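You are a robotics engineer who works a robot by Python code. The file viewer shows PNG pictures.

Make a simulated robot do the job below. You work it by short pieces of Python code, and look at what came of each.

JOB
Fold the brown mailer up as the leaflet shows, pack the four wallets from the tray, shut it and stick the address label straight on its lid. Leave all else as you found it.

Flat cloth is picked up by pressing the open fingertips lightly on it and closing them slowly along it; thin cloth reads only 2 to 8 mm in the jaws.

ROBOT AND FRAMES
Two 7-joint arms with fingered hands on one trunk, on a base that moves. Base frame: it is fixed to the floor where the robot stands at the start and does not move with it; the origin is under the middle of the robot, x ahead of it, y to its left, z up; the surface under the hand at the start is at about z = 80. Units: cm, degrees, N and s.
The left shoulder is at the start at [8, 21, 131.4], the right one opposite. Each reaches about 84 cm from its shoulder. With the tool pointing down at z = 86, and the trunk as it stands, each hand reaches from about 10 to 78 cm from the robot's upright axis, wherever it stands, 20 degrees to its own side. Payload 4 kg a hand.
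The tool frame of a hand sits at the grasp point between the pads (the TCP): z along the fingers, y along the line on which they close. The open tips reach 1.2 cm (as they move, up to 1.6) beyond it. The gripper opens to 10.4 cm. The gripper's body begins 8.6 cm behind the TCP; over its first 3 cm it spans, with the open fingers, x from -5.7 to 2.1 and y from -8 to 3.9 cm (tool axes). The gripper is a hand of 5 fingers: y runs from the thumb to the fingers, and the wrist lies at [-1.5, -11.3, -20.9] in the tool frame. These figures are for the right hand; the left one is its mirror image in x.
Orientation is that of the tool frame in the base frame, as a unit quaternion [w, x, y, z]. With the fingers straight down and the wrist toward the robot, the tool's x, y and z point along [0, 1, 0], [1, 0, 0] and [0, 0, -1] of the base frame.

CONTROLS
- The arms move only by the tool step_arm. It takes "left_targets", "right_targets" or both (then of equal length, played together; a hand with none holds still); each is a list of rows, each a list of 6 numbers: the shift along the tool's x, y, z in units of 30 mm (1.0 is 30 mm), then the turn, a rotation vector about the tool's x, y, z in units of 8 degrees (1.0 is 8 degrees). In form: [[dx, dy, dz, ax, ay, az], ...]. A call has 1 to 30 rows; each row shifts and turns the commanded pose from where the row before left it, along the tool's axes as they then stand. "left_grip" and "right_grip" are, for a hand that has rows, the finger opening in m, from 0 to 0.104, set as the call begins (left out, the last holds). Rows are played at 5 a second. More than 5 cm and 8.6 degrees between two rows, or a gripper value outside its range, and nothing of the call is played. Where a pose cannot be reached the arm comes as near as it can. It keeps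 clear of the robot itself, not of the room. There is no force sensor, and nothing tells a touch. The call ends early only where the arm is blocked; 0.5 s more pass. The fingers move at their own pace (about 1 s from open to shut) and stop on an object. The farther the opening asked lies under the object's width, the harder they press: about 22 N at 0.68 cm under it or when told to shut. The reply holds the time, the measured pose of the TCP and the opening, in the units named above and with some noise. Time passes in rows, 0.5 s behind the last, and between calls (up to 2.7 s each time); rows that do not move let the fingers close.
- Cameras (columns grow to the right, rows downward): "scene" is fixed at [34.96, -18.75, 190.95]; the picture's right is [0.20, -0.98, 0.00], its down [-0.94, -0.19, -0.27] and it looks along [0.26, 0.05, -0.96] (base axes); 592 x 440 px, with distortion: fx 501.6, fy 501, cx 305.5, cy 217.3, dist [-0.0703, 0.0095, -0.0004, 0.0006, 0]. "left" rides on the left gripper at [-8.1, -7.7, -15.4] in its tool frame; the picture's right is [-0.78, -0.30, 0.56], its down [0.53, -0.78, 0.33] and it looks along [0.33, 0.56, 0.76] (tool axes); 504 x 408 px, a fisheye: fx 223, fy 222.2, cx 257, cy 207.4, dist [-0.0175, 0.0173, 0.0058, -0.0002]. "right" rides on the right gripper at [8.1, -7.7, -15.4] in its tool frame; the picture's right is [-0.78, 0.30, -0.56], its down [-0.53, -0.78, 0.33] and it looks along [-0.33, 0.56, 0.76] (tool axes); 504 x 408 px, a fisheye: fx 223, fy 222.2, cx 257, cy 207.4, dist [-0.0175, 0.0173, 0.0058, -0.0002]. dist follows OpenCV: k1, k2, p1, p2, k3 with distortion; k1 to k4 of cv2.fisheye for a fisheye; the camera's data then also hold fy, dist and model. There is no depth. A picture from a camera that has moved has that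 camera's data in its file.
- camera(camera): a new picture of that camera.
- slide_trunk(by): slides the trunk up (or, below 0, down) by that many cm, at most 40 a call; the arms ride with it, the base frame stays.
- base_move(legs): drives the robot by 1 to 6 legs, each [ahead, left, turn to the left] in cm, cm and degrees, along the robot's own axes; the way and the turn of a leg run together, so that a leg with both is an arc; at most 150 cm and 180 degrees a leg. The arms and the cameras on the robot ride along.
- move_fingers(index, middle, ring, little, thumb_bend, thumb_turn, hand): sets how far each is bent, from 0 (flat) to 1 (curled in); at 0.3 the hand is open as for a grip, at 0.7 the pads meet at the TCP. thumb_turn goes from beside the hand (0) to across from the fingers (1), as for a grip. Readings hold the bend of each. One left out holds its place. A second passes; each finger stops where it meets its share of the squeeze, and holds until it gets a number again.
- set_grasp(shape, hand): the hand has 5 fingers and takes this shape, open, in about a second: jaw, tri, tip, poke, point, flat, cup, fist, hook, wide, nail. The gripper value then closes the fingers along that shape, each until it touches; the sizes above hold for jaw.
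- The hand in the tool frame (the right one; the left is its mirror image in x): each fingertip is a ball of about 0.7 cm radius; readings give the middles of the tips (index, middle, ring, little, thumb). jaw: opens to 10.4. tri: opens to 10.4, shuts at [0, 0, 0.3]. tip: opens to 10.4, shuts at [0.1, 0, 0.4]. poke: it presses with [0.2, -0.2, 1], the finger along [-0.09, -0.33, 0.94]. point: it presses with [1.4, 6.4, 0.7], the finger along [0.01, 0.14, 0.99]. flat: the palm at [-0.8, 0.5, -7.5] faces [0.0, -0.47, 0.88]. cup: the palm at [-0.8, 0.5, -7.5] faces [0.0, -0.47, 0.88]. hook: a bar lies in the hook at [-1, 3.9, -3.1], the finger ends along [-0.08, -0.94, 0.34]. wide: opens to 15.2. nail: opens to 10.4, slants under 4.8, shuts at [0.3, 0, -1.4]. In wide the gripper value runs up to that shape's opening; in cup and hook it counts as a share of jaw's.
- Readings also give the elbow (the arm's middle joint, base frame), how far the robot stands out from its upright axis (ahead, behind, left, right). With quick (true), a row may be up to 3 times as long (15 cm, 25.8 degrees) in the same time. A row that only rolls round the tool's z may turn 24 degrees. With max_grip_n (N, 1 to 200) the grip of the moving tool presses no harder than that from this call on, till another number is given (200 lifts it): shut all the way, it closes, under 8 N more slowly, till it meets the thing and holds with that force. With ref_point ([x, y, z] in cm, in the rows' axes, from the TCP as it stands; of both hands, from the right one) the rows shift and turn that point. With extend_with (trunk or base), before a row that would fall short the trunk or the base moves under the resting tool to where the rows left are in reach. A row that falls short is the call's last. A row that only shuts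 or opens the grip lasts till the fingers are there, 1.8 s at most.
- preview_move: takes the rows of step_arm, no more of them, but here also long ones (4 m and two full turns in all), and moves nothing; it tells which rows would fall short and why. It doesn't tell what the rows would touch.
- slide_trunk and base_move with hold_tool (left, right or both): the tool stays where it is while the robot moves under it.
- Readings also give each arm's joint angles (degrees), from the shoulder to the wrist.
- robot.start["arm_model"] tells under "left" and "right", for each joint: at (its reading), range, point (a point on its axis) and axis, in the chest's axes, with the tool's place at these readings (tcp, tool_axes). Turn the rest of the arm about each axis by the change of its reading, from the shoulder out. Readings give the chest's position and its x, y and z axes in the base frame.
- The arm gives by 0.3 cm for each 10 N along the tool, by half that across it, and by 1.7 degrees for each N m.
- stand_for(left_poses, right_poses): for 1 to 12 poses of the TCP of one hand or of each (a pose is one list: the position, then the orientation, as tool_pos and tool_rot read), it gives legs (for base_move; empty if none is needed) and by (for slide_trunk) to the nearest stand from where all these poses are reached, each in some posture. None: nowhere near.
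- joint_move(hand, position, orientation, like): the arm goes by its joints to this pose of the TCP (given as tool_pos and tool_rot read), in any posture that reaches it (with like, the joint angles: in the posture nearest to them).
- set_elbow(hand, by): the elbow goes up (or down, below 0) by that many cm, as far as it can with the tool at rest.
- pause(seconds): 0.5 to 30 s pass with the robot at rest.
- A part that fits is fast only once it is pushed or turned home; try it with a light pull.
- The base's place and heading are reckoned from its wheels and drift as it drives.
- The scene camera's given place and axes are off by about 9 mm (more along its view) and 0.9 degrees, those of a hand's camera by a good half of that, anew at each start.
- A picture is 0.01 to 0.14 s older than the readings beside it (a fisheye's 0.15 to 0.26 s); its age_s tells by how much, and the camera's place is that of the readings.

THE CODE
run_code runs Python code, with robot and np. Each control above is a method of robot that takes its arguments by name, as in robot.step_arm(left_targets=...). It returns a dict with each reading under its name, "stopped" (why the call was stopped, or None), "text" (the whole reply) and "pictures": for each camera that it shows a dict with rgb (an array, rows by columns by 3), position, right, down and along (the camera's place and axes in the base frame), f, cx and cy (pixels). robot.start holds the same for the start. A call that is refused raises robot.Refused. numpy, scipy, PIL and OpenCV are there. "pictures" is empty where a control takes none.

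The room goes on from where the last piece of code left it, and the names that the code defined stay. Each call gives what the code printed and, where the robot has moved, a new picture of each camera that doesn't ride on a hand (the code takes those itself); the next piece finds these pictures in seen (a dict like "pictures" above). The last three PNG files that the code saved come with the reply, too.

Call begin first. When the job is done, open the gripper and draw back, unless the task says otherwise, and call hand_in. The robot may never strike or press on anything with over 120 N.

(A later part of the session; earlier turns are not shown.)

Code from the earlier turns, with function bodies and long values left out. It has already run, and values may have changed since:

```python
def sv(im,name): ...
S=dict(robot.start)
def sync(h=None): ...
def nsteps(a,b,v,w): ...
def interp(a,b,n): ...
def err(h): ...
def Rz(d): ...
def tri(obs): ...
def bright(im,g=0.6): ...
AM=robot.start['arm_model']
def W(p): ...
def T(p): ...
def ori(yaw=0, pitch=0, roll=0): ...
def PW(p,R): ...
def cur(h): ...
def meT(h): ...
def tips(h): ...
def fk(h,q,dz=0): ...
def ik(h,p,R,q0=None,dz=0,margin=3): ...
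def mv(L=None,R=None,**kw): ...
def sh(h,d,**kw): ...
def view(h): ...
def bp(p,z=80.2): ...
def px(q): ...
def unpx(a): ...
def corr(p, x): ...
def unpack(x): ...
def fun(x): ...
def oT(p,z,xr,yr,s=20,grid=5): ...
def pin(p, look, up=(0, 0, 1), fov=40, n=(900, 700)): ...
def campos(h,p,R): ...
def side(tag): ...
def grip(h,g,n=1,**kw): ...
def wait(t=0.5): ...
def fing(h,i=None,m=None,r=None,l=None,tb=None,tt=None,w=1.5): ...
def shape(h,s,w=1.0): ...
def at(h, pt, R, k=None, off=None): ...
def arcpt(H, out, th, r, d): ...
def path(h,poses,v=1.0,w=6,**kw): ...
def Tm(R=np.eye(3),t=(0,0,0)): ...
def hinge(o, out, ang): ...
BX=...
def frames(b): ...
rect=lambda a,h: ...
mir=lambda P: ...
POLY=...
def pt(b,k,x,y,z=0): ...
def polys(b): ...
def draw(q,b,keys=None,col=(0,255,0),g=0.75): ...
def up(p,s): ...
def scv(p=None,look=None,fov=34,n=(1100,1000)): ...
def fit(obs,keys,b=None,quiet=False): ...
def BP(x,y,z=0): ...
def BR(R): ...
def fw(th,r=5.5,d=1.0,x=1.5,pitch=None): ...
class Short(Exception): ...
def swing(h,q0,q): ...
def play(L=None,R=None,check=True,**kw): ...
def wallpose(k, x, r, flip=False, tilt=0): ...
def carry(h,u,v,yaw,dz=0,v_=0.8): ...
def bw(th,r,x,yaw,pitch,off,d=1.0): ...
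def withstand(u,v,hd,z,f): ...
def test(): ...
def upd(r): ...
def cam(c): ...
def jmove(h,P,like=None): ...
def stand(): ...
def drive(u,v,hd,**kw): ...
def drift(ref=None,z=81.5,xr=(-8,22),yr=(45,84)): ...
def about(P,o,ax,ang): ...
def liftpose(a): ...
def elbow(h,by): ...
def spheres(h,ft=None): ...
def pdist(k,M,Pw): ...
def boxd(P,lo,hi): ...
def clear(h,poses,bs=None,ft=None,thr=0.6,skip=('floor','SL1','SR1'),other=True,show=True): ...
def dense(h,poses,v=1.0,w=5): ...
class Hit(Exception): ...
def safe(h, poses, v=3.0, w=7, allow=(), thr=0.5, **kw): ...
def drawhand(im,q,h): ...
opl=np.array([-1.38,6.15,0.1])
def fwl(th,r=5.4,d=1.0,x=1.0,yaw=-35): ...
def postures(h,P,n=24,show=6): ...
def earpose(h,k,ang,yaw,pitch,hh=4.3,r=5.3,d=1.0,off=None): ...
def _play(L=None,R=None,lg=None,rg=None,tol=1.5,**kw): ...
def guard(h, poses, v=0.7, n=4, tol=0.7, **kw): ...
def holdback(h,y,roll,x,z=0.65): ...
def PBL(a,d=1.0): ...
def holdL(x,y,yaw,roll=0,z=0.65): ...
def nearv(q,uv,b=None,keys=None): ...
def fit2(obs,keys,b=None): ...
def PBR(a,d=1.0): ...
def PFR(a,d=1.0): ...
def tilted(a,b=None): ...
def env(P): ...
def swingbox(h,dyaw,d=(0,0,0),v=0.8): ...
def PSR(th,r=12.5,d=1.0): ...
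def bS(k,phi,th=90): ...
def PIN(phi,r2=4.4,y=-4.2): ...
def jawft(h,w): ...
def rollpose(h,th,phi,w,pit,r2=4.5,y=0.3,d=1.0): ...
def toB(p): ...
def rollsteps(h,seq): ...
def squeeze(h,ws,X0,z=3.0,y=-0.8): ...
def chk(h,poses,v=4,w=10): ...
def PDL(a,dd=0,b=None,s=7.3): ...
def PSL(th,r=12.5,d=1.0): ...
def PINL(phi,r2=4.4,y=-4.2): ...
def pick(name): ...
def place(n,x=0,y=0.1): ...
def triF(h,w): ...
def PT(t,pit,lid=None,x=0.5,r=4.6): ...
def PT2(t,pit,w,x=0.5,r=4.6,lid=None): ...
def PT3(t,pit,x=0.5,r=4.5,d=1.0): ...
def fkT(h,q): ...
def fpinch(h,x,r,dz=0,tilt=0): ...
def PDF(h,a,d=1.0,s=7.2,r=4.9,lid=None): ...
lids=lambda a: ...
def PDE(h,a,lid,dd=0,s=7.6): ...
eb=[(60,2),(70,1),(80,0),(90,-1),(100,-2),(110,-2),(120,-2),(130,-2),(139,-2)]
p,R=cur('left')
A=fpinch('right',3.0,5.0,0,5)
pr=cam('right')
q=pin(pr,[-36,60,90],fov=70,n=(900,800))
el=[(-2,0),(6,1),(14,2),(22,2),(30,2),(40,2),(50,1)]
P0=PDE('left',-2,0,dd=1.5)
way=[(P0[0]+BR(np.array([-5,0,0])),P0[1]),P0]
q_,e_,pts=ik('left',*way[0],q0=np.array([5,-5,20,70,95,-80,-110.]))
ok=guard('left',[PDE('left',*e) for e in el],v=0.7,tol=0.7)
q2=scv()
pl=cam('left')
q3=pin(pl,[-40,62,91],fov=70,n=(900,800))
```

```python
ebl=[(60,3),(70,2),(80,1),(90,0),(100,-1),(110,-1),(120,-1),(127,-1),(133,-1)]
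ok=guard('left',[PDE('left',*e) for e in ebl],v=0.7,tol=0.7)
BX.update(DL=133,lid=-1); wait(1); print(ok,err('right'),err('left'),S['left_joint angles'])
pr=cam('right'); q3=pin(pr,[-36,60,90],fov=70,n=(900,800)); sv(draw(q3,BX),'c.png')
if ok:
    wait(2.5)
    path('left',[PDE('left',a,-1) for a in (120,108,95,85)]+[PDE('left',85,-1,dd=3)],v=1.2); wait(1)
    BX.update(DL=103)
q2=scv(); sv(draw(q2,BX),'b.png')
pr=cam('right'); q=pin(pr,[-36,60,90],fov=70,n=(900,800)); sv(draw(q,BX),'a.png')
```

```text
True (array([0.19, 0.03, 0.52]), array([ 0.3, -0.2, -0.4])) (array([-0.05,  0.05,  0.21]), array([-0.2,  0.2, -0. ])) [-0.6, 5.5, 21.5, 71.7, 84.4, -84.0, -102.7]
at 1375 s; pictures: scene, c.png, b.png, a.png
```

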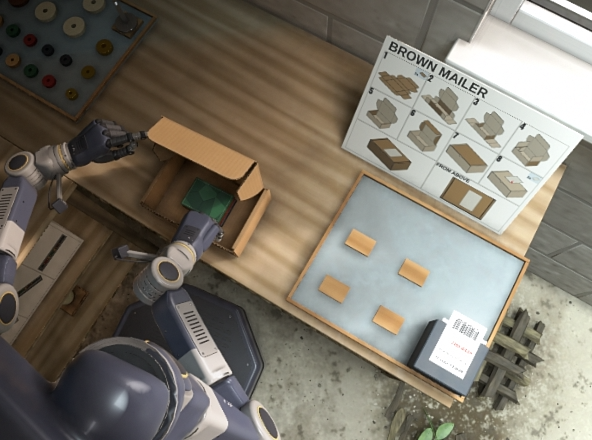

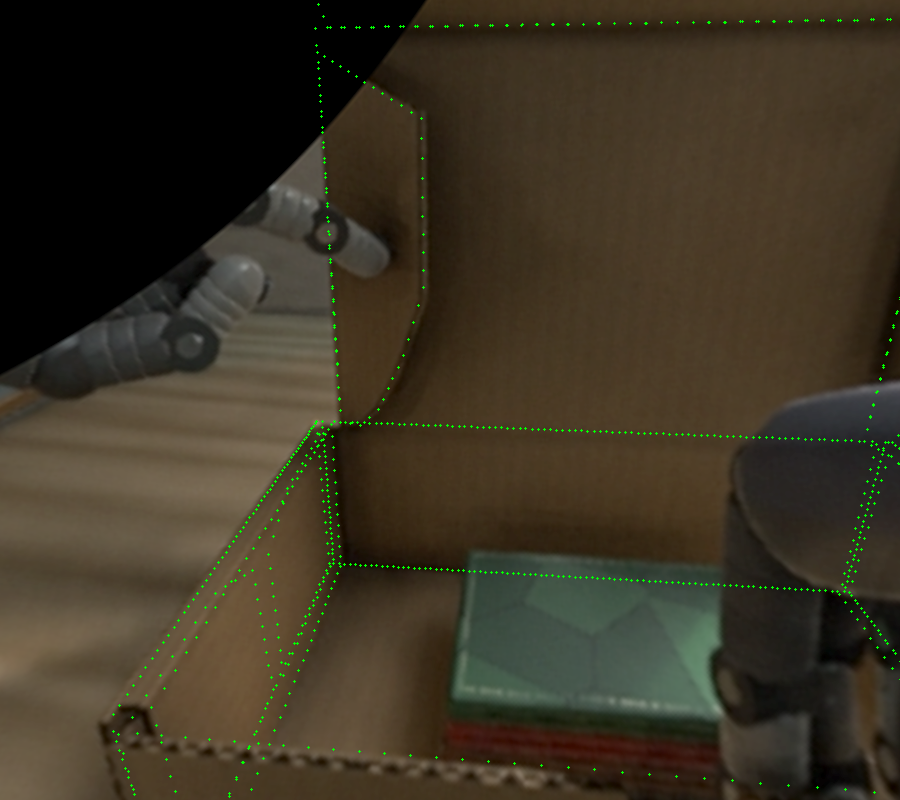

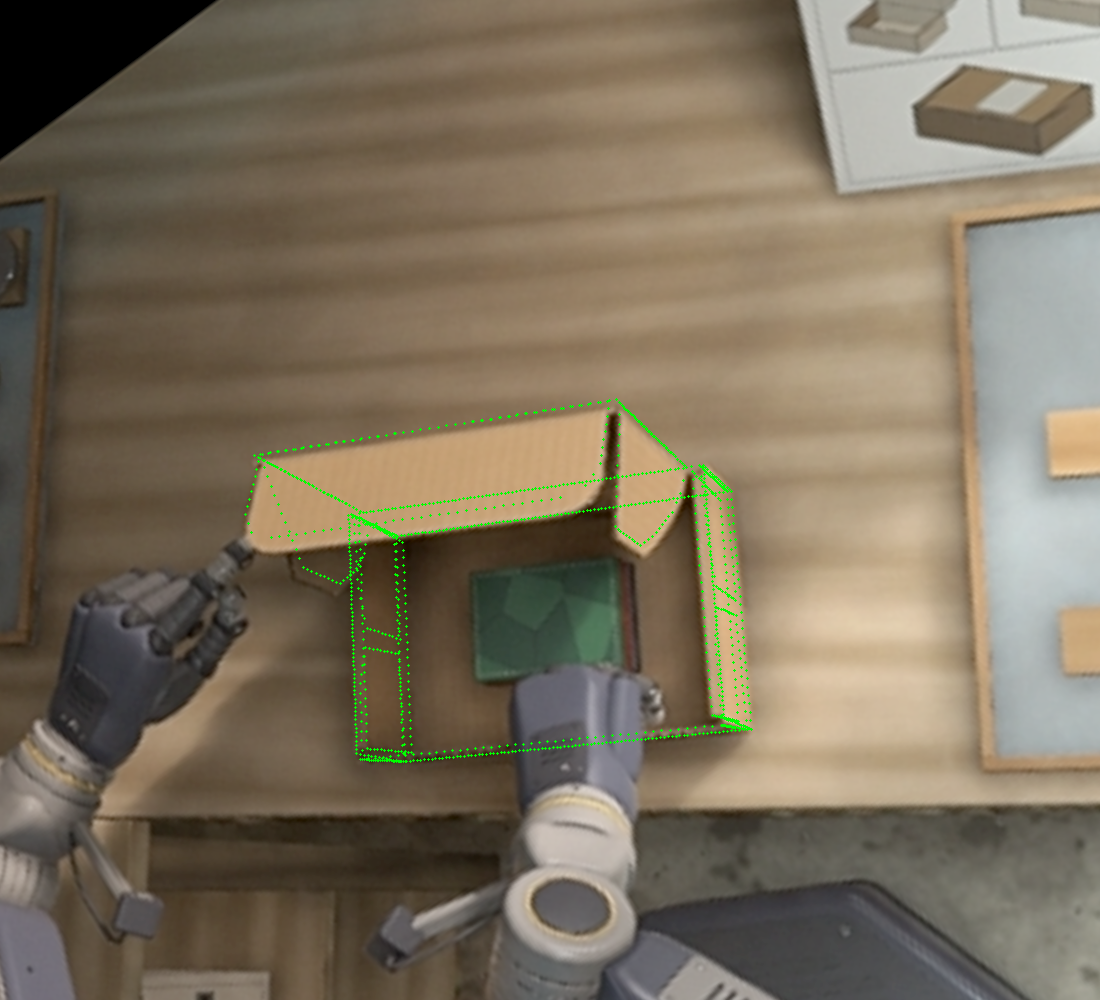

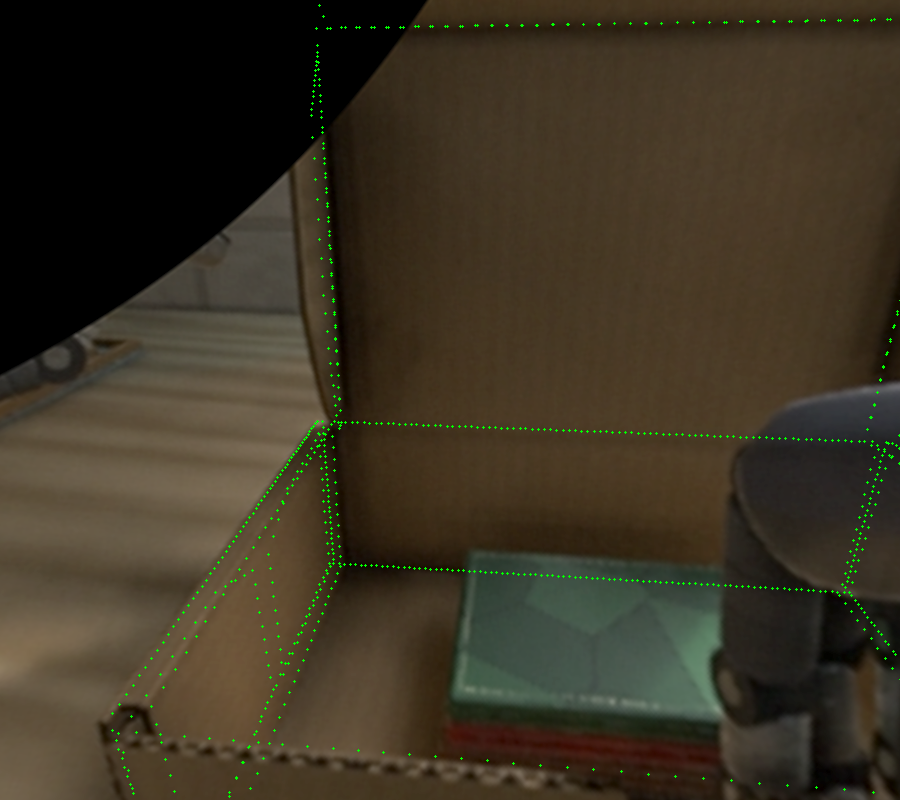

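```python
BX.update(DL=98,DR=102,lid=0,tuck=65)
def PLID(al,x=-8.0,s=12.3,d=1.0):
    return at('left',pt(dict(BX,lid=al),'lid',x,s,-d),BR(ori(np.interp(al,[0,50],[-88,-72]),np.interp(al,[0,60],[28,22]))),off=opl)
P0=PLID(0,d=2.2); p,R=cur('left')
way=[(p+[-4,0,2],R),(P0[0]+BR(np.array([-7,0.5,0])),P0[1]),P0]
als=list(range(0,61,6))
Q=chk('left',way+[PLID(a) for a in als]); clear('left',dense('left',way),thr=1.0)
clear('left',[PLID(a) for a in als],[dict(BX,lid=a) for a in als],thr=1.0)
clear('right',[cur('right')]*8,[dict(BX,lid=a) for a in als[:8]],thr=1.0,other=False)
for a in (20,30,40,50,60,66,72): 
    b=dict(BX,lid=a); print(a,toB(pt(b,'DR',-11.8,6.3,0)).round(1),toB(pt(b,'tuck',0,6.5,0)).round(1),toB(pt(dict(b,tuck=105),'tuck',0,6.5,0)).round(1))
```

```text
left min [   3.   -3.    8.   38.   56. -107. -106.    0.] max [ 14.4  48.7  27.3  93.4  95.6 -72.9 -81.7   0. ]
clear left ok
clear left DL/idx2 1.0@0; DL/thumb2 0.2@6; lid/idx1 0.5@0; lid/idx2 -0.0@0; lid/thumb2 0.2@4; tuck/idx1 0.5@0; tuck/idx2 0.1@0; tuck/thumb2 0.8@8
clear right F/idx2 -0.3@7; F/lit2 0.3@7; F/mid2 -0.3@7; F/ring2 -0.2@0; F/thumb2 -0.2@0; tuck/palm 0.8@7
20 [ 9.5 -2.  16.4] [-0.  -3.8 22.1] [ 0.  -2.7 17.8]
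30 [ 9.5 -3.5 14.6] [-0.  -6.2 19.8] [-0.  -4.3 15.8]
40 [ 9.5 -4.5 12.5] [ 0.  -8.1 17.2] [ 0.  -5.6 13.6]
50 [ 9.5 -5.3 10.3] [ 0.  -9.6 14.3] [-0.  -6.4 11.2]
60 [ 9.5 -5.6  8. ] [  0.  -10.5  11.2] [-0.  -6.9  8.7]
66 [ 9.5 -5.6  6.6] [  0.  -10.8   9.3] [-0.  -6.9  7.1]
72 [ 9.5 -5.4  5.2] [  0.  -10.9   7.4] [ 0.  -6.8  5.6]
at 1375 s; pictures: none, as the robot has not moved
```

```python
safe('left',way,v=2.5,thr=0.4)
ok=guard('left',[PLID(a) for a in als[:6]],v=0.8,tol=0.7)
BX.update(lid=30); wait(0.5); print(ok,err('right'),err('left'),S['left_joint angles'])
q2=scv(); sv(draw(q2,BX),'b.png')
pl=cam('left'); q3=pin(pl,[-38,59,90],fov=70,n=(900,800)); sv(draw(q3,BX),'c.png')
pr=cam('right'); q=pin(pr,[-33,60,88],fov=85,n=(900,800)); sv(draw(q,BX),'a.png')
```

```text
True (array([0.17, 0.01, 0.47]), array([ 0.2, -0.1, -0.4])) (array([ 0.08, -0.01,  0.07]), array([-0.2,  0.1,  0.4])) [1.5, 19.7, 15.2, 82.7, 58.6, -102.8, -83.4]
at 1382 s; pictures: scene, b.png, c.png, a.png
```

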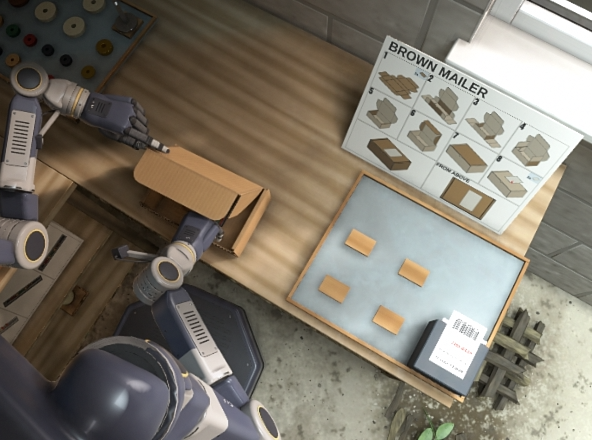

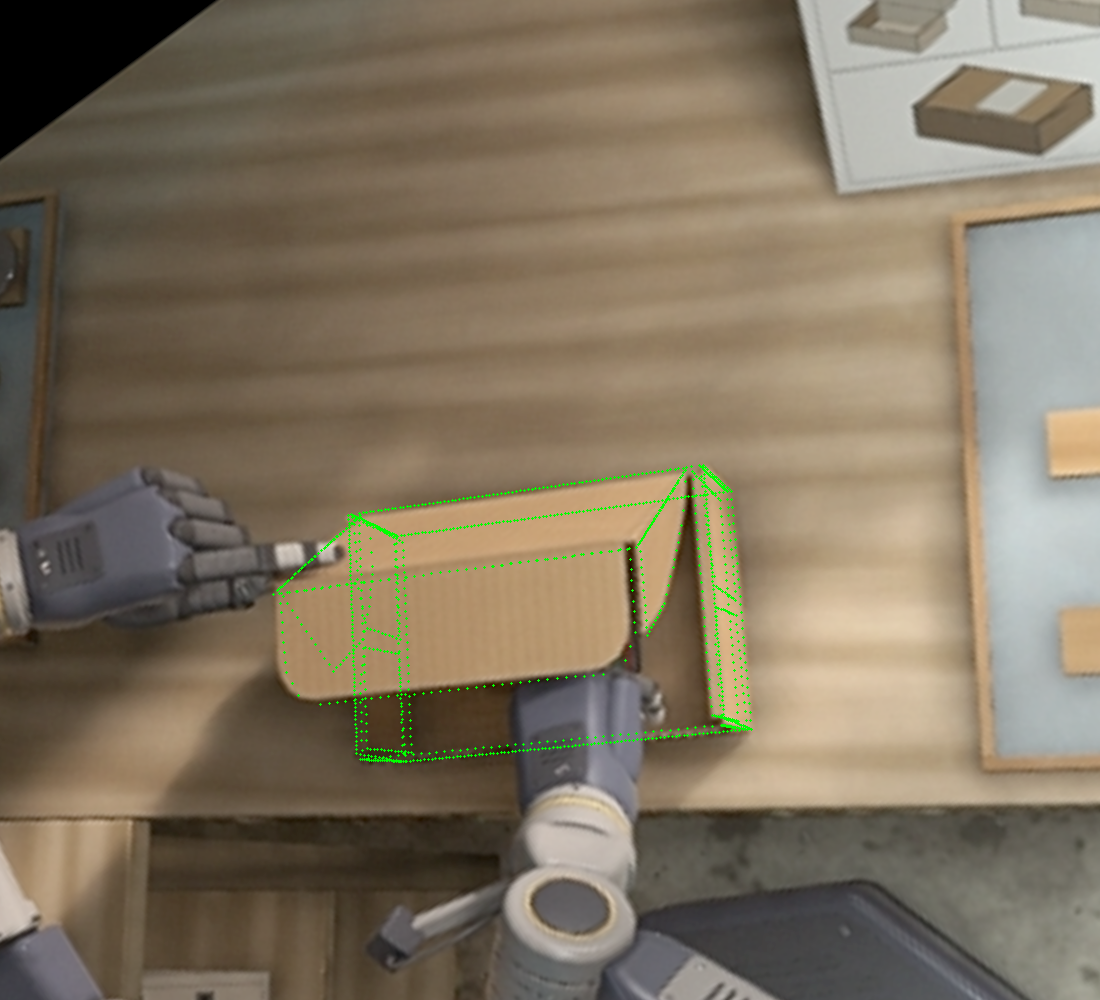

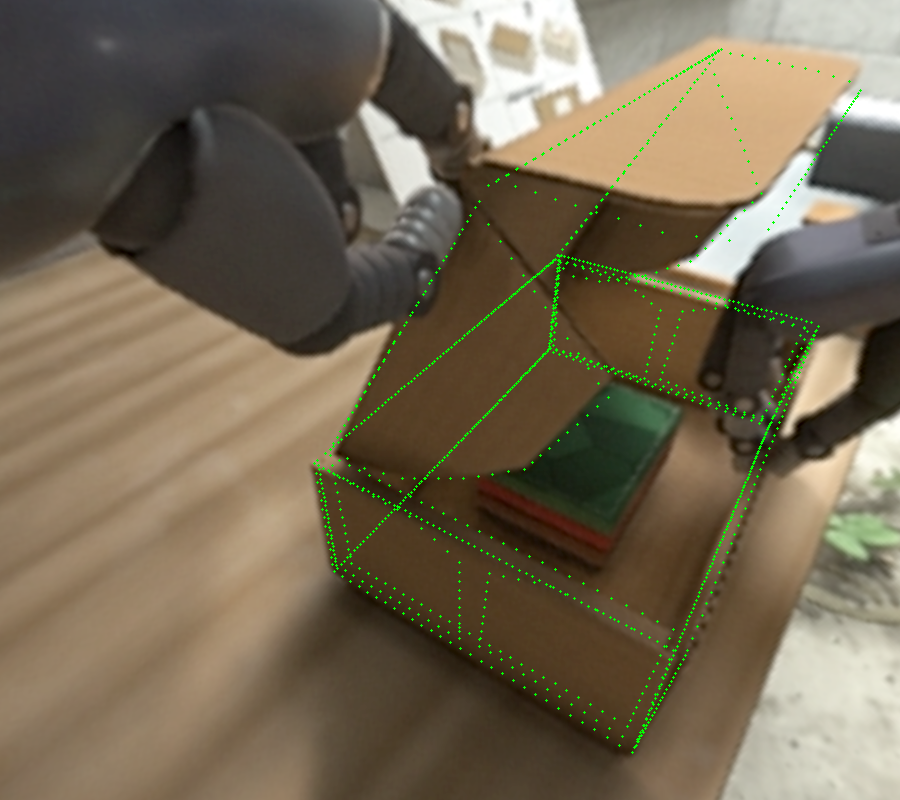

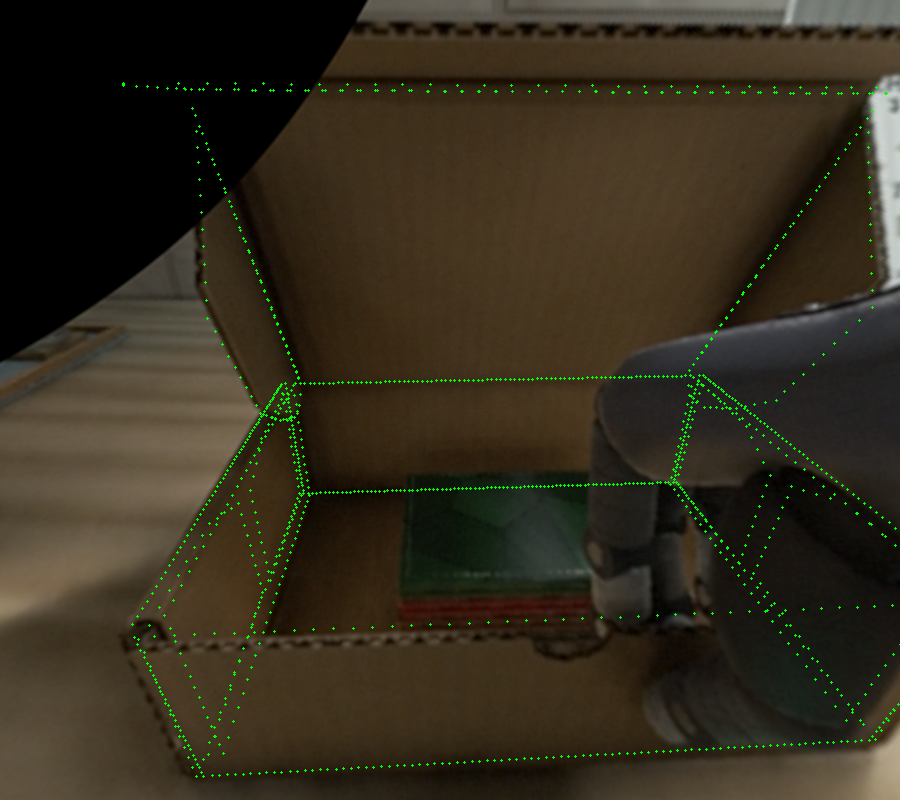

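```python
BX.update(tuck=59)
sh('right',[0,0,0.5]); grip('right',0.025); wait(0.8)
way=[fpinch('right',3.0,5.0,2.0,14),fpinch('right',3.0,5.0,4.2,24),(BP(4,-13,9.6),BR(ori(10,26))),(np.array([-12,46,95.]),ori(15,25))]
clear('right',dense('right',way),thr=1.0); Q=chk('right',way)
safe('right',way,v=1.5,thr=0.3)
print(S['right_joint angles'],T(S['right_elbow']).round(0),err('left'))
q2=scv(); sv(draw(q2,BX),'b.png')
```

```text
clear right F/thumb2 0.6@4
right min [ -79.  -63.   -1.  110.  114.   20. -112.    0.] max [-40.1 -25.4  14.8 128.3 139.   69.3 -76.7   0. ]
[-55.7, -66.3, 11.7, 128.5, 112.6, 33.4, -82.6] [ 17.  11. 121.] (array([ 0.08, -0.15, -0.01]), array([-0.1,  0.1,  0.1]))
at 1390 s; pictures: scene, b.png
```

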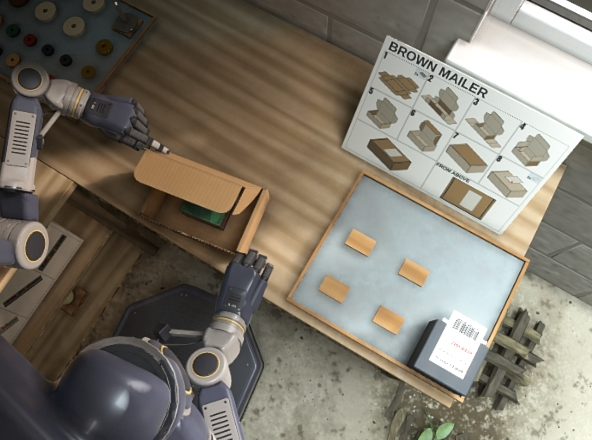

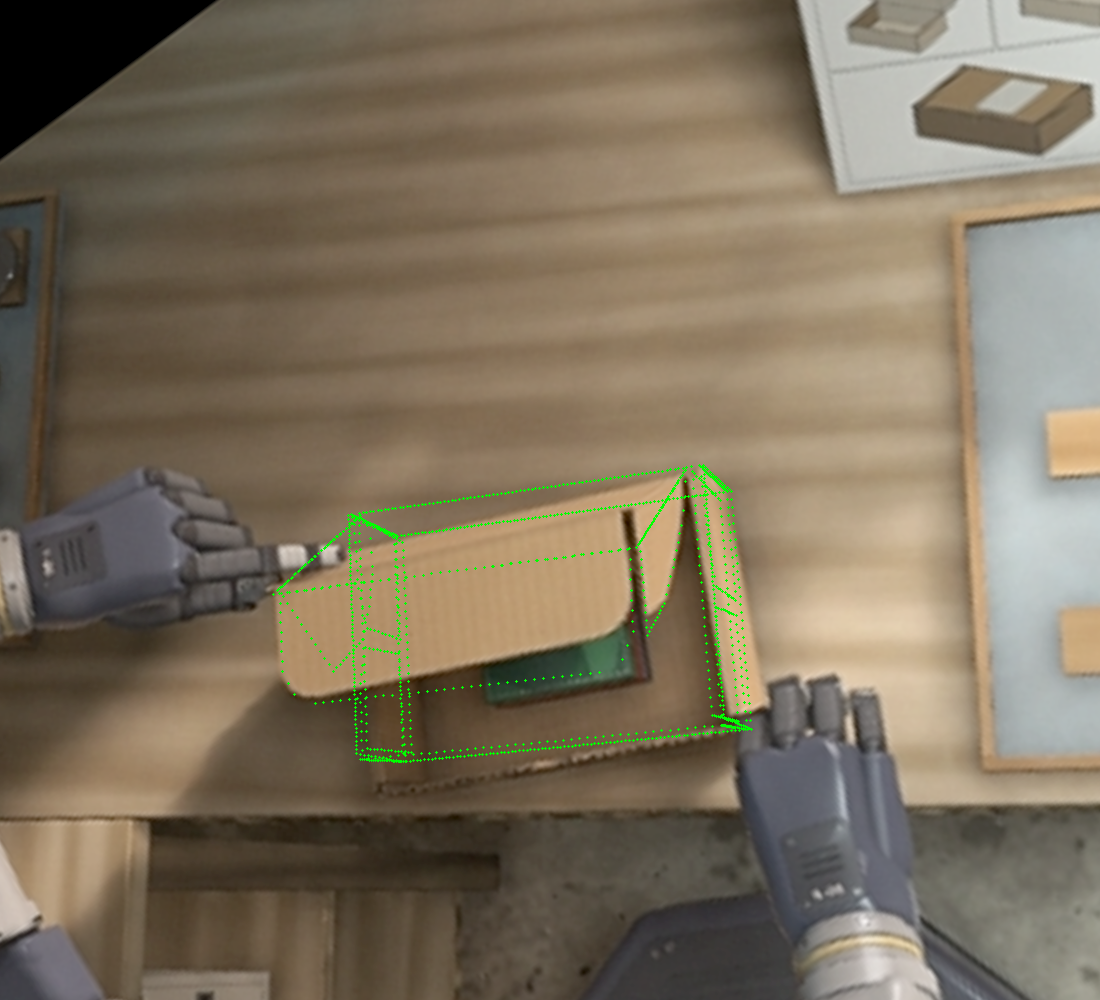

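```python
BX.update(yaw=9.5,u=-29.5,v=55,lid=23)
ps=cam('scene'); pl=cam('left'); pr=cam('right')
qs=scv(ps); ql=pin(pl,BP(0,8,6),fov=75,n=(1000,800)); qr=pin(pr,BP(0,8,6),fov=85,n=(1000,800))
K=['F','B','lid','tuck','DL','DR','SL','SR']
sv(draw(qs,BX,K),'a.png'); sv(draw(ql,BX,K),'b.png'); sv(draw(qr,BX,K),'c.png')
print(cur('left'),cur('right'),S['left_joint angles'],S['right_joint angles'])
print(POLY)
```

```text
(array([-43.92302052,  57.8587342 ,  96.11924167]), array([[-2.62189179e-01,  8.74601964e-01,  4.07833593e-01],
       [ 9.65016494e-01,  2.37624094e-01,  1.10805935e-01],
       [ 8.78423437e-19,  4.22618262e-01, -9.06307787e-01]])) (array([-12.,  46.,  95.]), array([[-9.65925826e-01, -2.34569716e-01, -1.09381655e-01],
       [-2.58819045e-01,  8.75426098e-01,  4.08217894e-01],
       [-1.96245965e-17,  4.22618262e-01, -9.06307787e-01]])) [1.5, 19.6, 15.2, 82.5, 58.5, -102.7, -83.6] [-55.7, -66.3, 11.7, 128.5, 112.6, 33.4, -82.6]
{'floor': [(-11.85, -7.7), (11.85, -7.7), (11.85, 7.7), (-11.85, 7.7)], 'F': [(-11.62, 0), (11.62, 0), (11.62, 7.4), (-11.62, 7.4)], 'B': [(-11.62, 0), (11.62, 0), (11.62, 7.4), (-11.62, 7.4)], 'lid': [(-10.8, 0), (10.8, 0), (10.8, 14.95), (-10.8, 14.95)], 'tuck': [(-10.4, 0), (10.4, 0), (10.3, 4.5), (9.6, 5.9), (8.3, 6.5), (-8.3, 6.5), (-9.6, 5.9), (-10.3, 4.5)], 'FL': [(-0.25, 0), (-7.1, 0), (-6.8, 4.8), (-5.6, 7.2), (-0.25, 7.2)], 'FR': [(0.25, 0), (7.1, 0), (6.8, 4.8), (5.6, 7.2), (0.25, 7.2)], 'BR': [(-0.25, 0), (-7.1, 0), (-6.8, 4.8), (-5.6, 7.2), (-0.25, 7.2)], 'BL': [(0.25, 0), (7.1, 0), (6.8, 4.8), (5.6, 7.2), (0.25, 7.2)], 'DR': [(0, 0), (-14.2, 0), (-11.8, 6.3), (-6.8, 6.3), (-4.2, 5.0), (-1.6, 3.2), (-0.4, 1.7)], 'DL': [(0, 0), (14.2, 0), (11.8, 6.3), (6.8, 6.3), (4.2, 5.0), (1.6, 3.2), (0.4, 1.7)], 'SL': [(-7.7, 0), (7.7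, 0), (7.7, 7.4), (-7.7, 7.4)], 'SL1': [(-7.45, 0), (7.45, 0), (7.45, 0.72), (-7.45, 0.72)], 'SL2': [(-7.45, 0), (7.45, 0), (7.15, 7.15), (-7.15, 7.15)], 'SR': [(-7.7, 0), (7.7, 0), (7.7, 7.4), (-7.7, 7.4)], 'SR1': [(-7.45, 0), (7.45, 0), (7.45, 0.72), (-7.45, 0.72)], 'SR2': [(-7.45, 0), (7.45, 0), (7.15, 7.15), (-7.15, 7.15)]}
at 1390 s; pictures: a.png, b.png, c.png
```

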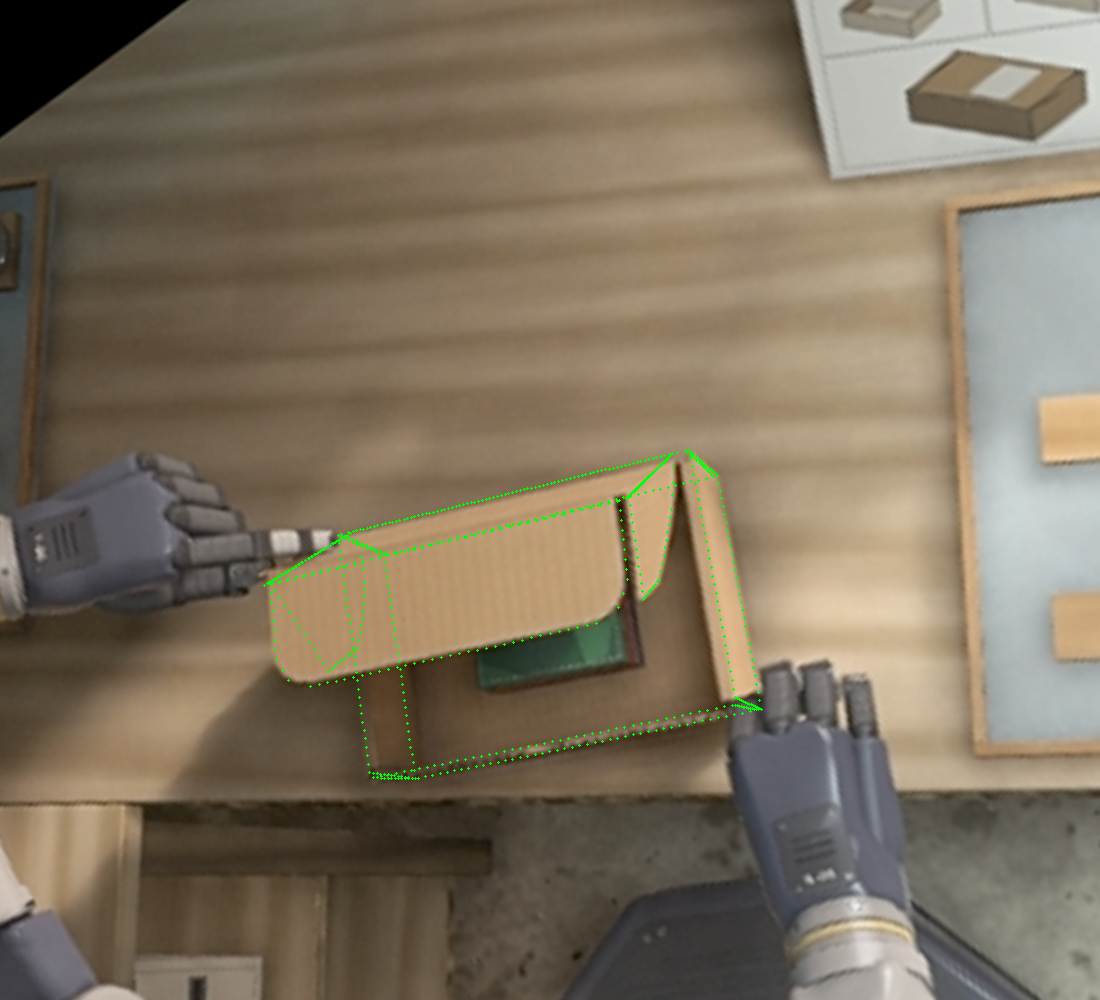

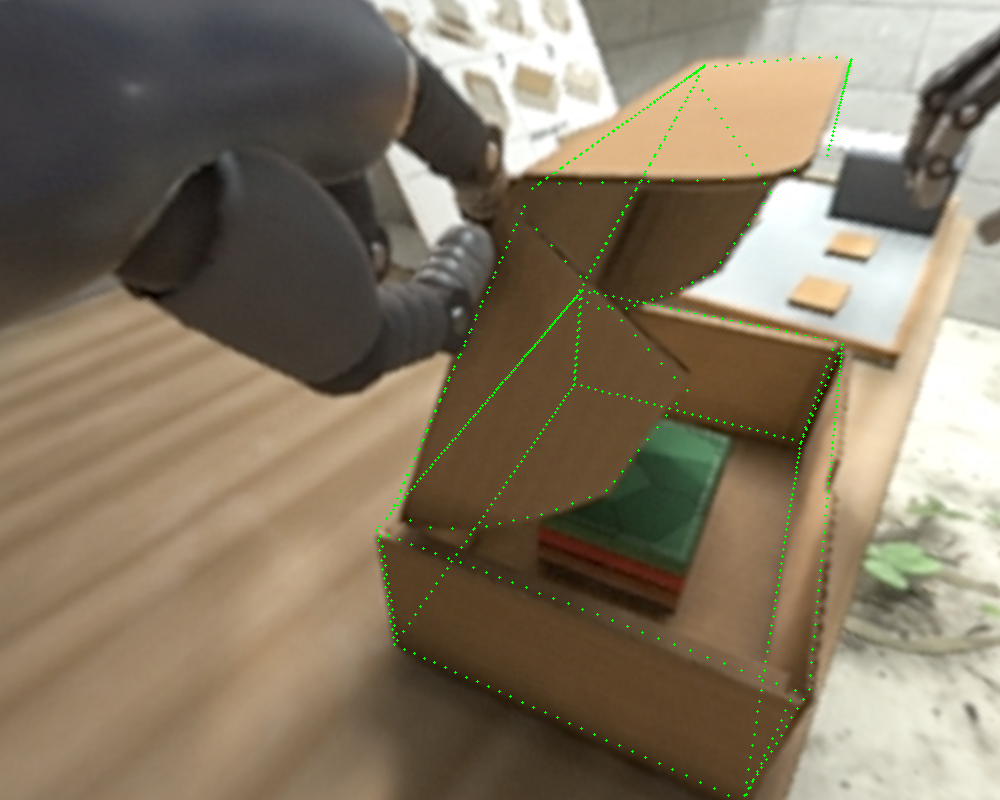

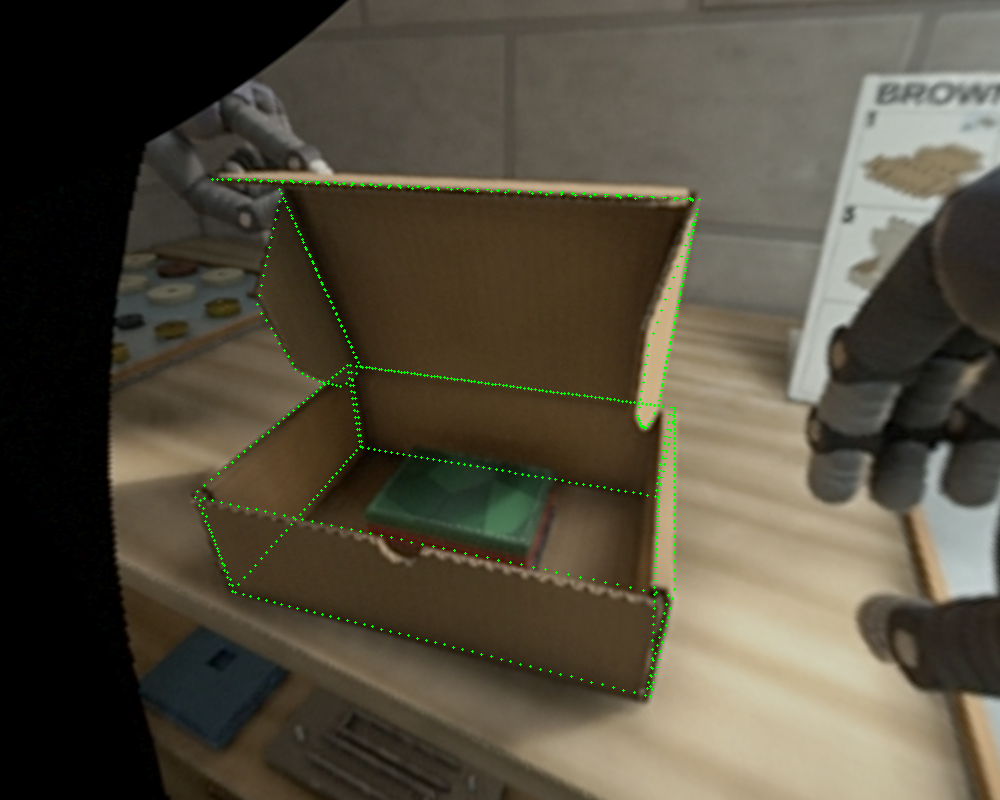

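```python
print(np.array(AM['right']['range']))
q0=np.array(S['right_joint angles'],float)
for P in [((5,50,112),ori(15,25)),((8,55,115),ori(15,50)),((10,50,112),ori(30,45))]:
    P=(np.array(P[0],float),P[1])
    Q=chk('right',[P]); print(Q[-1].round(0))
    print('normal',ik('right',*P,q0=[32,3,15,100,55,-80,-55])[0].round(0))
qn=np.array([32,3,15,100,55,-80,-55.]); print(fkT('right',qn))
```

```text
[[-107.  107.]
 [ -66.  124.]
 [-147.  147.]
 [   2.  147.]
 [-164.  164.]
 [-115.  115.]
 [-172.  172.]]
right min [ -36.  -63.   19.  131.  161.   11. -140.    0.] max [ -30.6  -63.    42.5  137.4  161.    19.5 -127.3   12.7]
[ -34.  -63.   43.  134.  161.   12. -127.   13.]
normal [  55.   12.   23.  130.   65. -112.  -43.]
right min [ -35.  -63.   20.  117.  104.  -37. -141.    0.] max [-21.4 -55.3  80.1 130.3 161.    5.3 -72.8   1.4]
[-35. -55.  80. 117. 129. -37. -73.   0.]
normal [ 49.   8.  31. 117.  83. -92. -56.]
right min [ -38.  -63.   20.  103.  100.  -62. -141.    0.] max [-17.8 -59.4  84.7 128.6 161.    4.4 -76.4   0.8]
[-38. -61.  85. 103. 140. -62. -83.   0.]
normal [  77.   17.   10.  103.   90. -112.  -61.]
(array([-1.81313047, 61.44921798, 95.54457601]), array([[-0.90020018, -0.29262923, -0.32249996],
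       [-0.38477918,  0.88128551,  0.27439049],
       [ 0.20398337,  0.37110473, -0.90591646]]))
at 1390 s; pictures: none, as the robot has not moved
```

```python
P1=(np.array([8,55,115.]),ori(15,50)); q1=chk('right',[P1])[-1][:7]
for tgt in [P1,(np.array([5,58,112.]),ori(10,35))]:
    q2=ik('right',*tgt,q0=[32,3,15,100,55,-80,-55])[0]; print(q2.round(0)); swing('right',q1,q2)
clear('right',dense('right',[(np.array([-8,46,104.]),ori(15,30)),P1]))
chk('right',[(np.array([-6,48,104.]),ori(15,35)),P1]);
```

```text
right min [ -35.  -63.   20.  117.  104.  -37. -141.    0.] max [-21.4 -55.3  80.1 130.3 161.    5.3 -72.8   1.4]
[ 49.   8.  31. 117.  83. -92. -56.]
[  8.  55. 115.] [  5.  37. 119.] [  7.   5. 115.] [ 15.  33. 120.]
[  7.  53. 112.] [  3.  35. 117.] [  2.   4. 111.] [ 14.  31. 117.]
[  5.  52. 110.] [  2.  34. 115.] [ -3.   5. 109.] [ 13.  30. 114.]
[  4.  52. 110.] [  1.  34. 115.] [ -7.   8. 106.] [ 12.  30. 113.]
[  3.  53. 110.] [  0.  35. 115.] [-10.  11. 104.] [ 11.  31. 113.]
[  3.  54. 111.] [  0.  36. 115.] [-12.  15. 103.] [ 11.  32. 113.]
[  4.  55. 113.] [  1.  36. 116.] [-12.  20. 102.] [ 12.  33. 115.]
[  5.  55. 114.] [  3.  37. 117.] [-10.  24. 101.] [ 14.  33. 117.]
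[  8.  55. 115.] [  5.  37. 119.] [ -8.  27. 101.] [ 15.  33. 120.]
[ 40.   7.  23. 125.  59. -87. -45.]
[  8.  55. 115.] [  5.  37. 119.] [  7.   5. 115.] [ 15.  33. 120.]
[  6.  53. 112.] [  3.  35. 117.] [  2.   4. 112.] [ 14.  32. 117.]
[  3.  53. 109.] [  1.  35. 115.] [ -2.   5. 109.] [ 12.  31. 115.]
[  1.  53. 108.] [ -1.  35. 115.] [ -6.   8. 106.] [ 10.  32. 114.]
[ -1.  54. 108.] [ -2.  37. 115.] [ -9.  11. 105.] [  9.  33. 114.]
[ -1.  56. 109.] [ -3.  38. 115.] [-11.  15. 103.] [  8.  35. 115.]
[ -0.  57. 110.] [ -3.  39. 117.] [-11.  19. 102.] [  8.  36. 117.]
[  2.  58. 111.] [ -2.  41. 118.] [-10.  23. 101.] [  9.  37. 119.]
[  5.  58. 112.] [ -0.  42. 120.] [ -8.  26. 101.] [ 10.  37. 123.]
clear right ok
right min [ -35.  -63.   18.  117.  112.  -36. -143.    0.] max [-17.6 -55.9  79.8 132.7 161.    5.6 -73.4   3.2]
at 1390 s; pictures: none, as the robot has not moved
```

```python
for Pa in [(np.array([-10,46,108.]),ori(15,25)),(np.array([-8,48,112.]),ori(15,35))]:
    qa=chk('right',[Pa])[-1][:7]
    tgt=(np.array([2,60,112.]),ori(10,35)); q2=ik('right',*tgt,q0=[32,3,15,100,55,-80,-55])[0]; print(qa.round(0),q2.round(0)); swing('right',qa,q2)
```

```text
right min [ -35.  -63.   15.  134.  161.   13. -144.    0.] max [ -27.   -63.    22.   144.   161.    25.4 -137.8    4.8]
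[ -35.  -63.   22.  144.  161.   24. -138.] [ 35.   5.  19. 127.  53. -80. -40.]
[-11.  48. 105.] [-16.  33. 114.] [  9.   3. 119.] [ -6.  29. 118.]
[-12.  53. 111.] [-17.  35. 116.] [  5.   3. 115.] [ -6.  31. 117.]
[-13.  55. 116.] [-16.  37. 118.] [  0.   3. 112.] [ -6.  32. 117.]
[-13.  56. 120.] [-16.  37. 119.] [ -4.   5. 109.] [ -5.  34. 117.]
[-13.  57. 121.] [-15.  38. 118.] [ -7.   8. 106.] [ -4.  36. 117.]
[-13.  59. 120.] [-13.  40. 118.] [ -9.  12. 104.] [ -2.  38. 118.]
[-10.  60. 118.] [-11.  41. 118.] [-11.  16. 102.] [  1.  39. 119.]
[ -5.  61. 115.] [ -7.  42. 119.] [-10.  21. 102.] [  4.  39. 121.]
[  2.  60. 112.] [ -3.  44. 120.] [ -9.  25. 101.] [  7.  39. 123.]
right min [ -31.  -63.   16.  133.  161.    9. -144.    0.] max [ -25.6  -63.    28.8  144.   161.    16.8 -134.8    5.1]
[ -31.  -63.   29.  144.  161.   13. -135.] [ 35.   5.  19. 127.  53. -80. -40.]
[-10.  51. 109.] [-15.  34. 116.] [  8.   2. 119.] [ -4.  30. 118.]
[-10.  54. 114.] [-15.  35. 118.] [  3.   2. 115.] [ -4.  31. 118.]
[-11.  55. 118.] [-15.  36. 118.] [ -1.   3. 112.] [ -4.  32. 117.]
[-12.  56. 120.] [-14.  37. 119.] [ -5.   5. 109.] [ -3.  34. 117.]
[-12.  57. 121.] [-14.  38. 118.] [ -8.   8. 106.] [ -2.  36. 117.]
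[-12.  58. 120.] [-12.  39. 118.] [-10.  12. 104.] [ -1.  37. 118.]
[ -9.  60. 117.] [-10.  41. 118.] [-11.  17. 102.] [  2.  38. 119.]
[ -4.  60. 114.] [ -7.  42. 119.] [-10.  21. 102.] [  4.  39. 121.]
[  2.  60. 112.] [ -3.  44. 120.] [ -9.  25. 101.] [  7.  39. 123.]
at 1390 s; pictures: none, as the robot has not moved
```

```python
m=AM['left']; pts=np.array(m['point']); print(np.linalg.norm(pts[3]-pts[1]),np.linalg.norm(pts[5]-pts[3]))
def RT_(al,tk,r=4,s=11.5,x=-2,b=None,yaw=0):
    # right jaw pose: thumb on tuck outer face at r, fingers on lid top at s
    b=dict(b or BX,lid=al,tuck=tk); a=pt(b,'tuck',x,r,-0.85); c=pt(b,'lid',x,s,-0.85); d=Rz(-b['yaw'])@(c-a)
    pitch=np.degrees(np.arctan2(d[2],d[1])); R=BR(ori(yaw,pitch)); w=np.linalg.norm(d)-1.4
    return ((a+c)/2-R@[0,0,0.35],R),w,pitch
def BS(x=-2,z=3,yaw=-85,pitch=15,d=1.0): return at('left',BP(x,7.7+d,z),BR(ori(yaw,pitch)),off=opl)
for dz in (0,6,10):
    print('dz',dz)
    for al,tk in ((45,62),(60,65),(62,103),(72,103)):
        P,w,pi=RT_(al,tk); q,e_,pts=ik('right',*P,q0=[32,3,15,100,55,-80,-55],dz=dz); print(al,tk,round(w,1),round(pi),P[0].round(0),q.round(0),round(e_,1))
    for P in (PLID(23),PLID(60),BS()):
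        q,e_,pts=ik('left',*P,dz=dz); print('L',P[0].round(0),q.round(0),round(e_,1))
print(opl)
```

```text
30.07071997807834 30.06866974111093
dz 0
45 62 5.9 -12 [-31.  51.  97.] [ -19.   14.  -21.  111.  -10. -104.   33.] 0.0
60 65 5.8 5 [-31.  49.  94.] [ -8.  -8. -38. 116. -32. -78.  40.] 0.0
62 103 4.6 27 [-31.  50.  93.] [ 46. -59. -43. 109.  34.  -3. -76.] 0.0
72 103 4.6 37 [-31.  49.  90.] [ 23. -44. -40.  99.  37.  19. -60.] 0.0
L [-44.  57.  97.] [   1.   17.   16.   87.   59. -101.  -81.] 0.0
L [-43.  50.  92.] [  1.  -4.  13. 101.  59. -89. -80.] 0.0
L [-39.  63.  82.] [ -5.  27.   9.  50.  49. -78. -98.] 0.0
dz 6
45 62 5.9 -12 [-31.  51.  97.] [-16.   7. -23. 105. -12. -91.  34.] 0.0
60 65 5.8 5 [-31.  49.  94.] [  3. -15. -43. 107. -35. -63.  40.] 0.0
62 103 4.6 27 [-31.  50.  93.] [ 39. -48. -42.  97.  39.   6. -70.] 0.0
72 103 4.6 37 [-31.  49.  90.] [ 19. -36. -39.  86.  36.  27. -51.] 0.0
L [-44.  57.  97.] [  1.  14.  16.  77.  59. -95. -91.] 0.0
L [-43.  50.  92.] [  1.  -5.  13.  91.  60. -82. -90.] 0.0
L [-39.  63.  82.] [  -3.   31.   10.   32.   51.  -70. -109.] 0.0
dz 10
45 62 5.9 -12 [-31.  51.  97.] [-14.   4. -25.  99. -13. -83.  35.] 0.0
60 65 5.8 5 [-31.  49.  94.] [ 60. -52. -51. 100. -32. -27. -13.] 0.0
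62 103 4.6 27 [-31.  50.  93.] [ 35. -41. -41.  89.  40.  12. -64.] 0.0
72 103 4.6 37 [-31.  49.  90.] [ 18. -31. -39.  76.  35.  33. -46.] 0.0
L [-44.  57.  97.] [  2.  14.  16.  70.  58. -91. -98.] 0.0
L [-43.  50.  92.] [  1.  -5.  13.  83.  61. -79. -97.] 0.0
L [-39.  63.  82.] [  -1.   39.   11.   10.   53.  -62. -122.] 0.0
[-1.38  6.15  0.1 ]
at 1390 s; pictures: none, as the robot has not moved
```

```python
def track(h,poses,q0,dz=0):
    q_=np.array(q0,float); Q=[]; 
    for a,b in zip(poses[:-1],poses[1:]):
        for P in interp(a,b,nsteps(a,b,4,10)):
            q_,e_,pts=ik(h,*P,q0=q_,dz=dz); Q.append(np.r_[q_,e_])
    return np.array(Q)
B0=dict(BX)
for (u,v,yaw) in ((-29.5,55,9.5),(-28,61,9.5),(-26,62,15),(-24,62,10),(-26,65,15)):
  for dz in (0,5):
    BX.update(u=u,v=v,yaw=yaw)
    Ps=[RT_(al,tk)[0] for al,tk in ((50,62),(60,65),(62,103),(72,103))]
    Q=track('right',[(np.array([-5,60,108.]),ori(10,20)),(Ps[0][0]+[0,0,8],Ps[0][1])]+Ps,[32,3,15,100,55,-80,-55],dz)
    print((u,v,yaw,dz),'R',Q.min(0).round(0),Q.max(0).round(0))
    for P in (BS(),BS(-4,4,-70,20)):
        q,e_,pts=ik('left',*P,dz=dz); print('     L',q.round(0),round(e_,1),end='')
    print()
BX.update(B0)
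```

```text
(-29.5, 55, 9.5, 0) R [ -68.  -20.  -22.   99.  -78. -112.  -15.    0.] [ 18.  20.  13. 136.  18. -64.  95.   0.]
     L [ -5.  27.   9.  50.  49. -78. -98.] 0.0     L [ -6.  14.  13.  64.  55. -71. -91.] 0.0
(-29.5, 55, 9.5, 5) R [ -28.  -22.  -32.   88.  -97. -104.  -20.    0.] [ 21.  13.  -1. 131.  19. -45. 105.   0.]
     L [  -4.   30.   10.   35.   51.  -71. -107.] 0.0     L [  -5.   17.   15.   52.   58.  -66. -101.] 0.0
(-28, 61, 9.5, 0) R [ -24.  -20.  -21.   98.  -85. -110.  -16.    0.] [ 17.  26.   2. 132.  18. -39.  88.   0.]
     L [  -5.   42.    8.   27.   50.  -71. -102.] 0.0     L [ -7.  26.  14.  49.  54. -66. -93.] 0.0
(-28, 61, 9.5, 5) R [ -22.  -18.  -25.   87.  -96. -100.  -20.    0.] [ 20.  18.  -1. 128.  19. -36. 103.   0.]
     L [  -3.   49.   10.    5.   52.  -62. -116.] 0.5     L [  -6.   30.   15.   34.   57.  -61. -104.] 0.0
(-26, 62, 15, 0) R [ -16.  -25.  -19.  101.  -86. -108.  -16.    0.] [ 17.  25.   2. 132.  18. -20.  85.   0.]
     L [ -8.  37.   9.  34.  50. -67. -96.] 0.0     L [-11.  22.  14.  55.  54. -60. -87.] 0.0
(-26, 62, 15, 5) R [ -6. -32. -32.  90. -43. -98. -20.   0.] [ 33.  17.  -0. 127.  19.  12.  37.   0.]
     L [  -6.   44.   11.   13.   53.  -59. -110.] 0.0     L [-10.  25.  16.  41.  58. -55. -99.] 0.0
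(-24, 62, 10, 0) R [ -18.  -25.  -19.  101.  -87. -109.  -16.    0.] [ 17.  24.   3. 132.  18. -27.  88.   0.]
     L [  -9.   44.    9.   23.   51.  -66. -101.] 0.0     L [-12.  27.  13.  48.  54. -61. -90.] 0.0
(-24, 62, 10, 5) R [ -21.  -23.  -24.   90. -102.  -99.  -20.    0.] [ 20.  16.  -0. 127.  19. -23. 107.   0.]
     L [  -8.   49.   11.    5.   53.  -57. -113.] 0.9     L [ -11.   31.   15.   32.   58.  -56. -102.] 0.0
(-26, 65, 15, 0) R [  -9.  -25.  -31.   99.  -59. -106.  -16.    0.] [ 21.  28.   2. 131.  18.  -4.  47.   0.]
     L [  -6.   47.    9.   18.   51.  -63. -101.] 0.0     L [-10.  29.  14.  46.  54. -59. -89.] 0.0
(-26, 65, 15, 5) R [ -25.  -18.  -22.   88. -100.  -96.  -20.    0.] [ 19.  21.  -0. 127.  19. -20. 105.   0.]
     L [  -5.   50.   12.    5.   53.  -55. -112.] 1.5     L [  -8.   33.   16.   29.   58.  -53. -103.] 0.0
at 1390 s; pictures: none, as the robot has not moved
```

```python
upd(robot.slide_trunk(by=6,hold_tool='left')); sync('right'); print(err('left'),cur('right')[0],S['left_joint angles'],S['right_joint angles'],S['chest position'])
qa=np.array(S['right_joint angles'],float)
tgt=(np.array([0,60,112.]),ori(10,30)); q2=ik('right',*tgt,q0=[32,3,15,100,55,-80,-55])[0]; print(qa.round(0),q2.round(0)); swing('right',qa,q2)
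```

```text
(array([-0.  ,  0.  , -0.06]), array([-0.1,  0.1,  0.3])) [-11.99127591  46.0283722  101.04      ] [-0.1, 17.8, 17.8, 73.8, 56.5, -97.8, -93.4] [-55.6, -66.6, 11.8, 129.0, 113.0, 33.4, -83.1] [22.71225448250823, 22.05462599937883, 137.01]
[-56. -67.  12. 129. 113.  33. -83.] [ 32.  -4.  14. 125.  48. -72. -43.]
[-12.  46. 101.] [-16.  31. 112.] [ 16.  11. 127.] [ -6.  28. 115.]
[-16.  48. 104.] [-19.  32. 114.] [ 12.   8. 123.] [ -7.  29. 115.]
[-19.  51. 107.] [-20.  33. 116.] [  7.   6. 120.] [ -8.  31. 115.]
[-20.  53. 110.] [-20.  35. 117.] [  2.   5. 116.] [ -8.  33. 116.]
[-20.  56. 112.] [-19.  38. 118.] [ -3.   6. 114.] [ -7.  36. 117.]
[-17.  58. 113.] [-17.  40. 119.] [ -7.   9. 111.] [ -5.  38. 118.]
[-13.  60. 113.] [-14.  42. 119.] [-10.  13. 109.] [ -2.  40. 120.]
[ -7.  61. 113.] [-10.  44. 120.] [-11.  17. 108.] [  1.  41. 122.]
[  0.  60. 112.] [ -5.  44. 121.] [-11.  21. 107.] [  5.  40. 124.]
at 1392 s; pictures: scene
```

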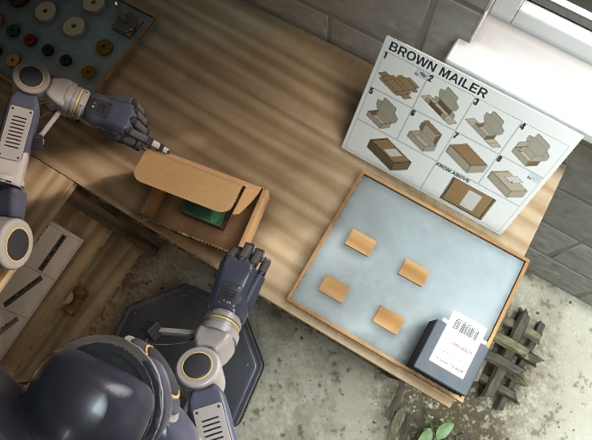

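```python
Pa=(np.array([-4,51,106.]),ori(15,25)); safe('right',Pa)
qa=np.array(S['right_joint angles'],float)
tgt=(np.array([2,60,113.]),ori(10,30)); q2=ik('right',*tgt,q0=[32,3,15,100,55,-80,-55])[0]; print(qa.round(0),q2.round(0)); swing('right',qa,q2)
```

```text
right hand would fall short: row 3, 4 (row 3: joint 2, 5 at its end (1 is at the shoulder); short by 1.4 cm and 0.0 degrees; another posture of the arm reaches the last pose; with extend_with the robot looks for a place from which the rows are in reach)
right 
Traceback (most recent call last):
  File "code187", line 1, in <module>
    Pa=(np.array([-4,51,106.]),ori(15,25)); safe('right',Pa)
                                            ~~~~^^^^^^^^^^^^
  File "code75", line 60, in safe
    L=[PW(*P) for P in dense(h,poses,v,w)]; return play(**{h[0].upper():L},**kw)
                                                   ~~~~^^^^^^^^^^^^^^^^^^^^^^^^^
  File "code37", line 12, in play
    if 'fall short' in t: print(t.split('fingertips')[0]); raise Short()
                                                           ^^^^^^^^^^^^^
Short
at 1392 s; pictures: scene
```

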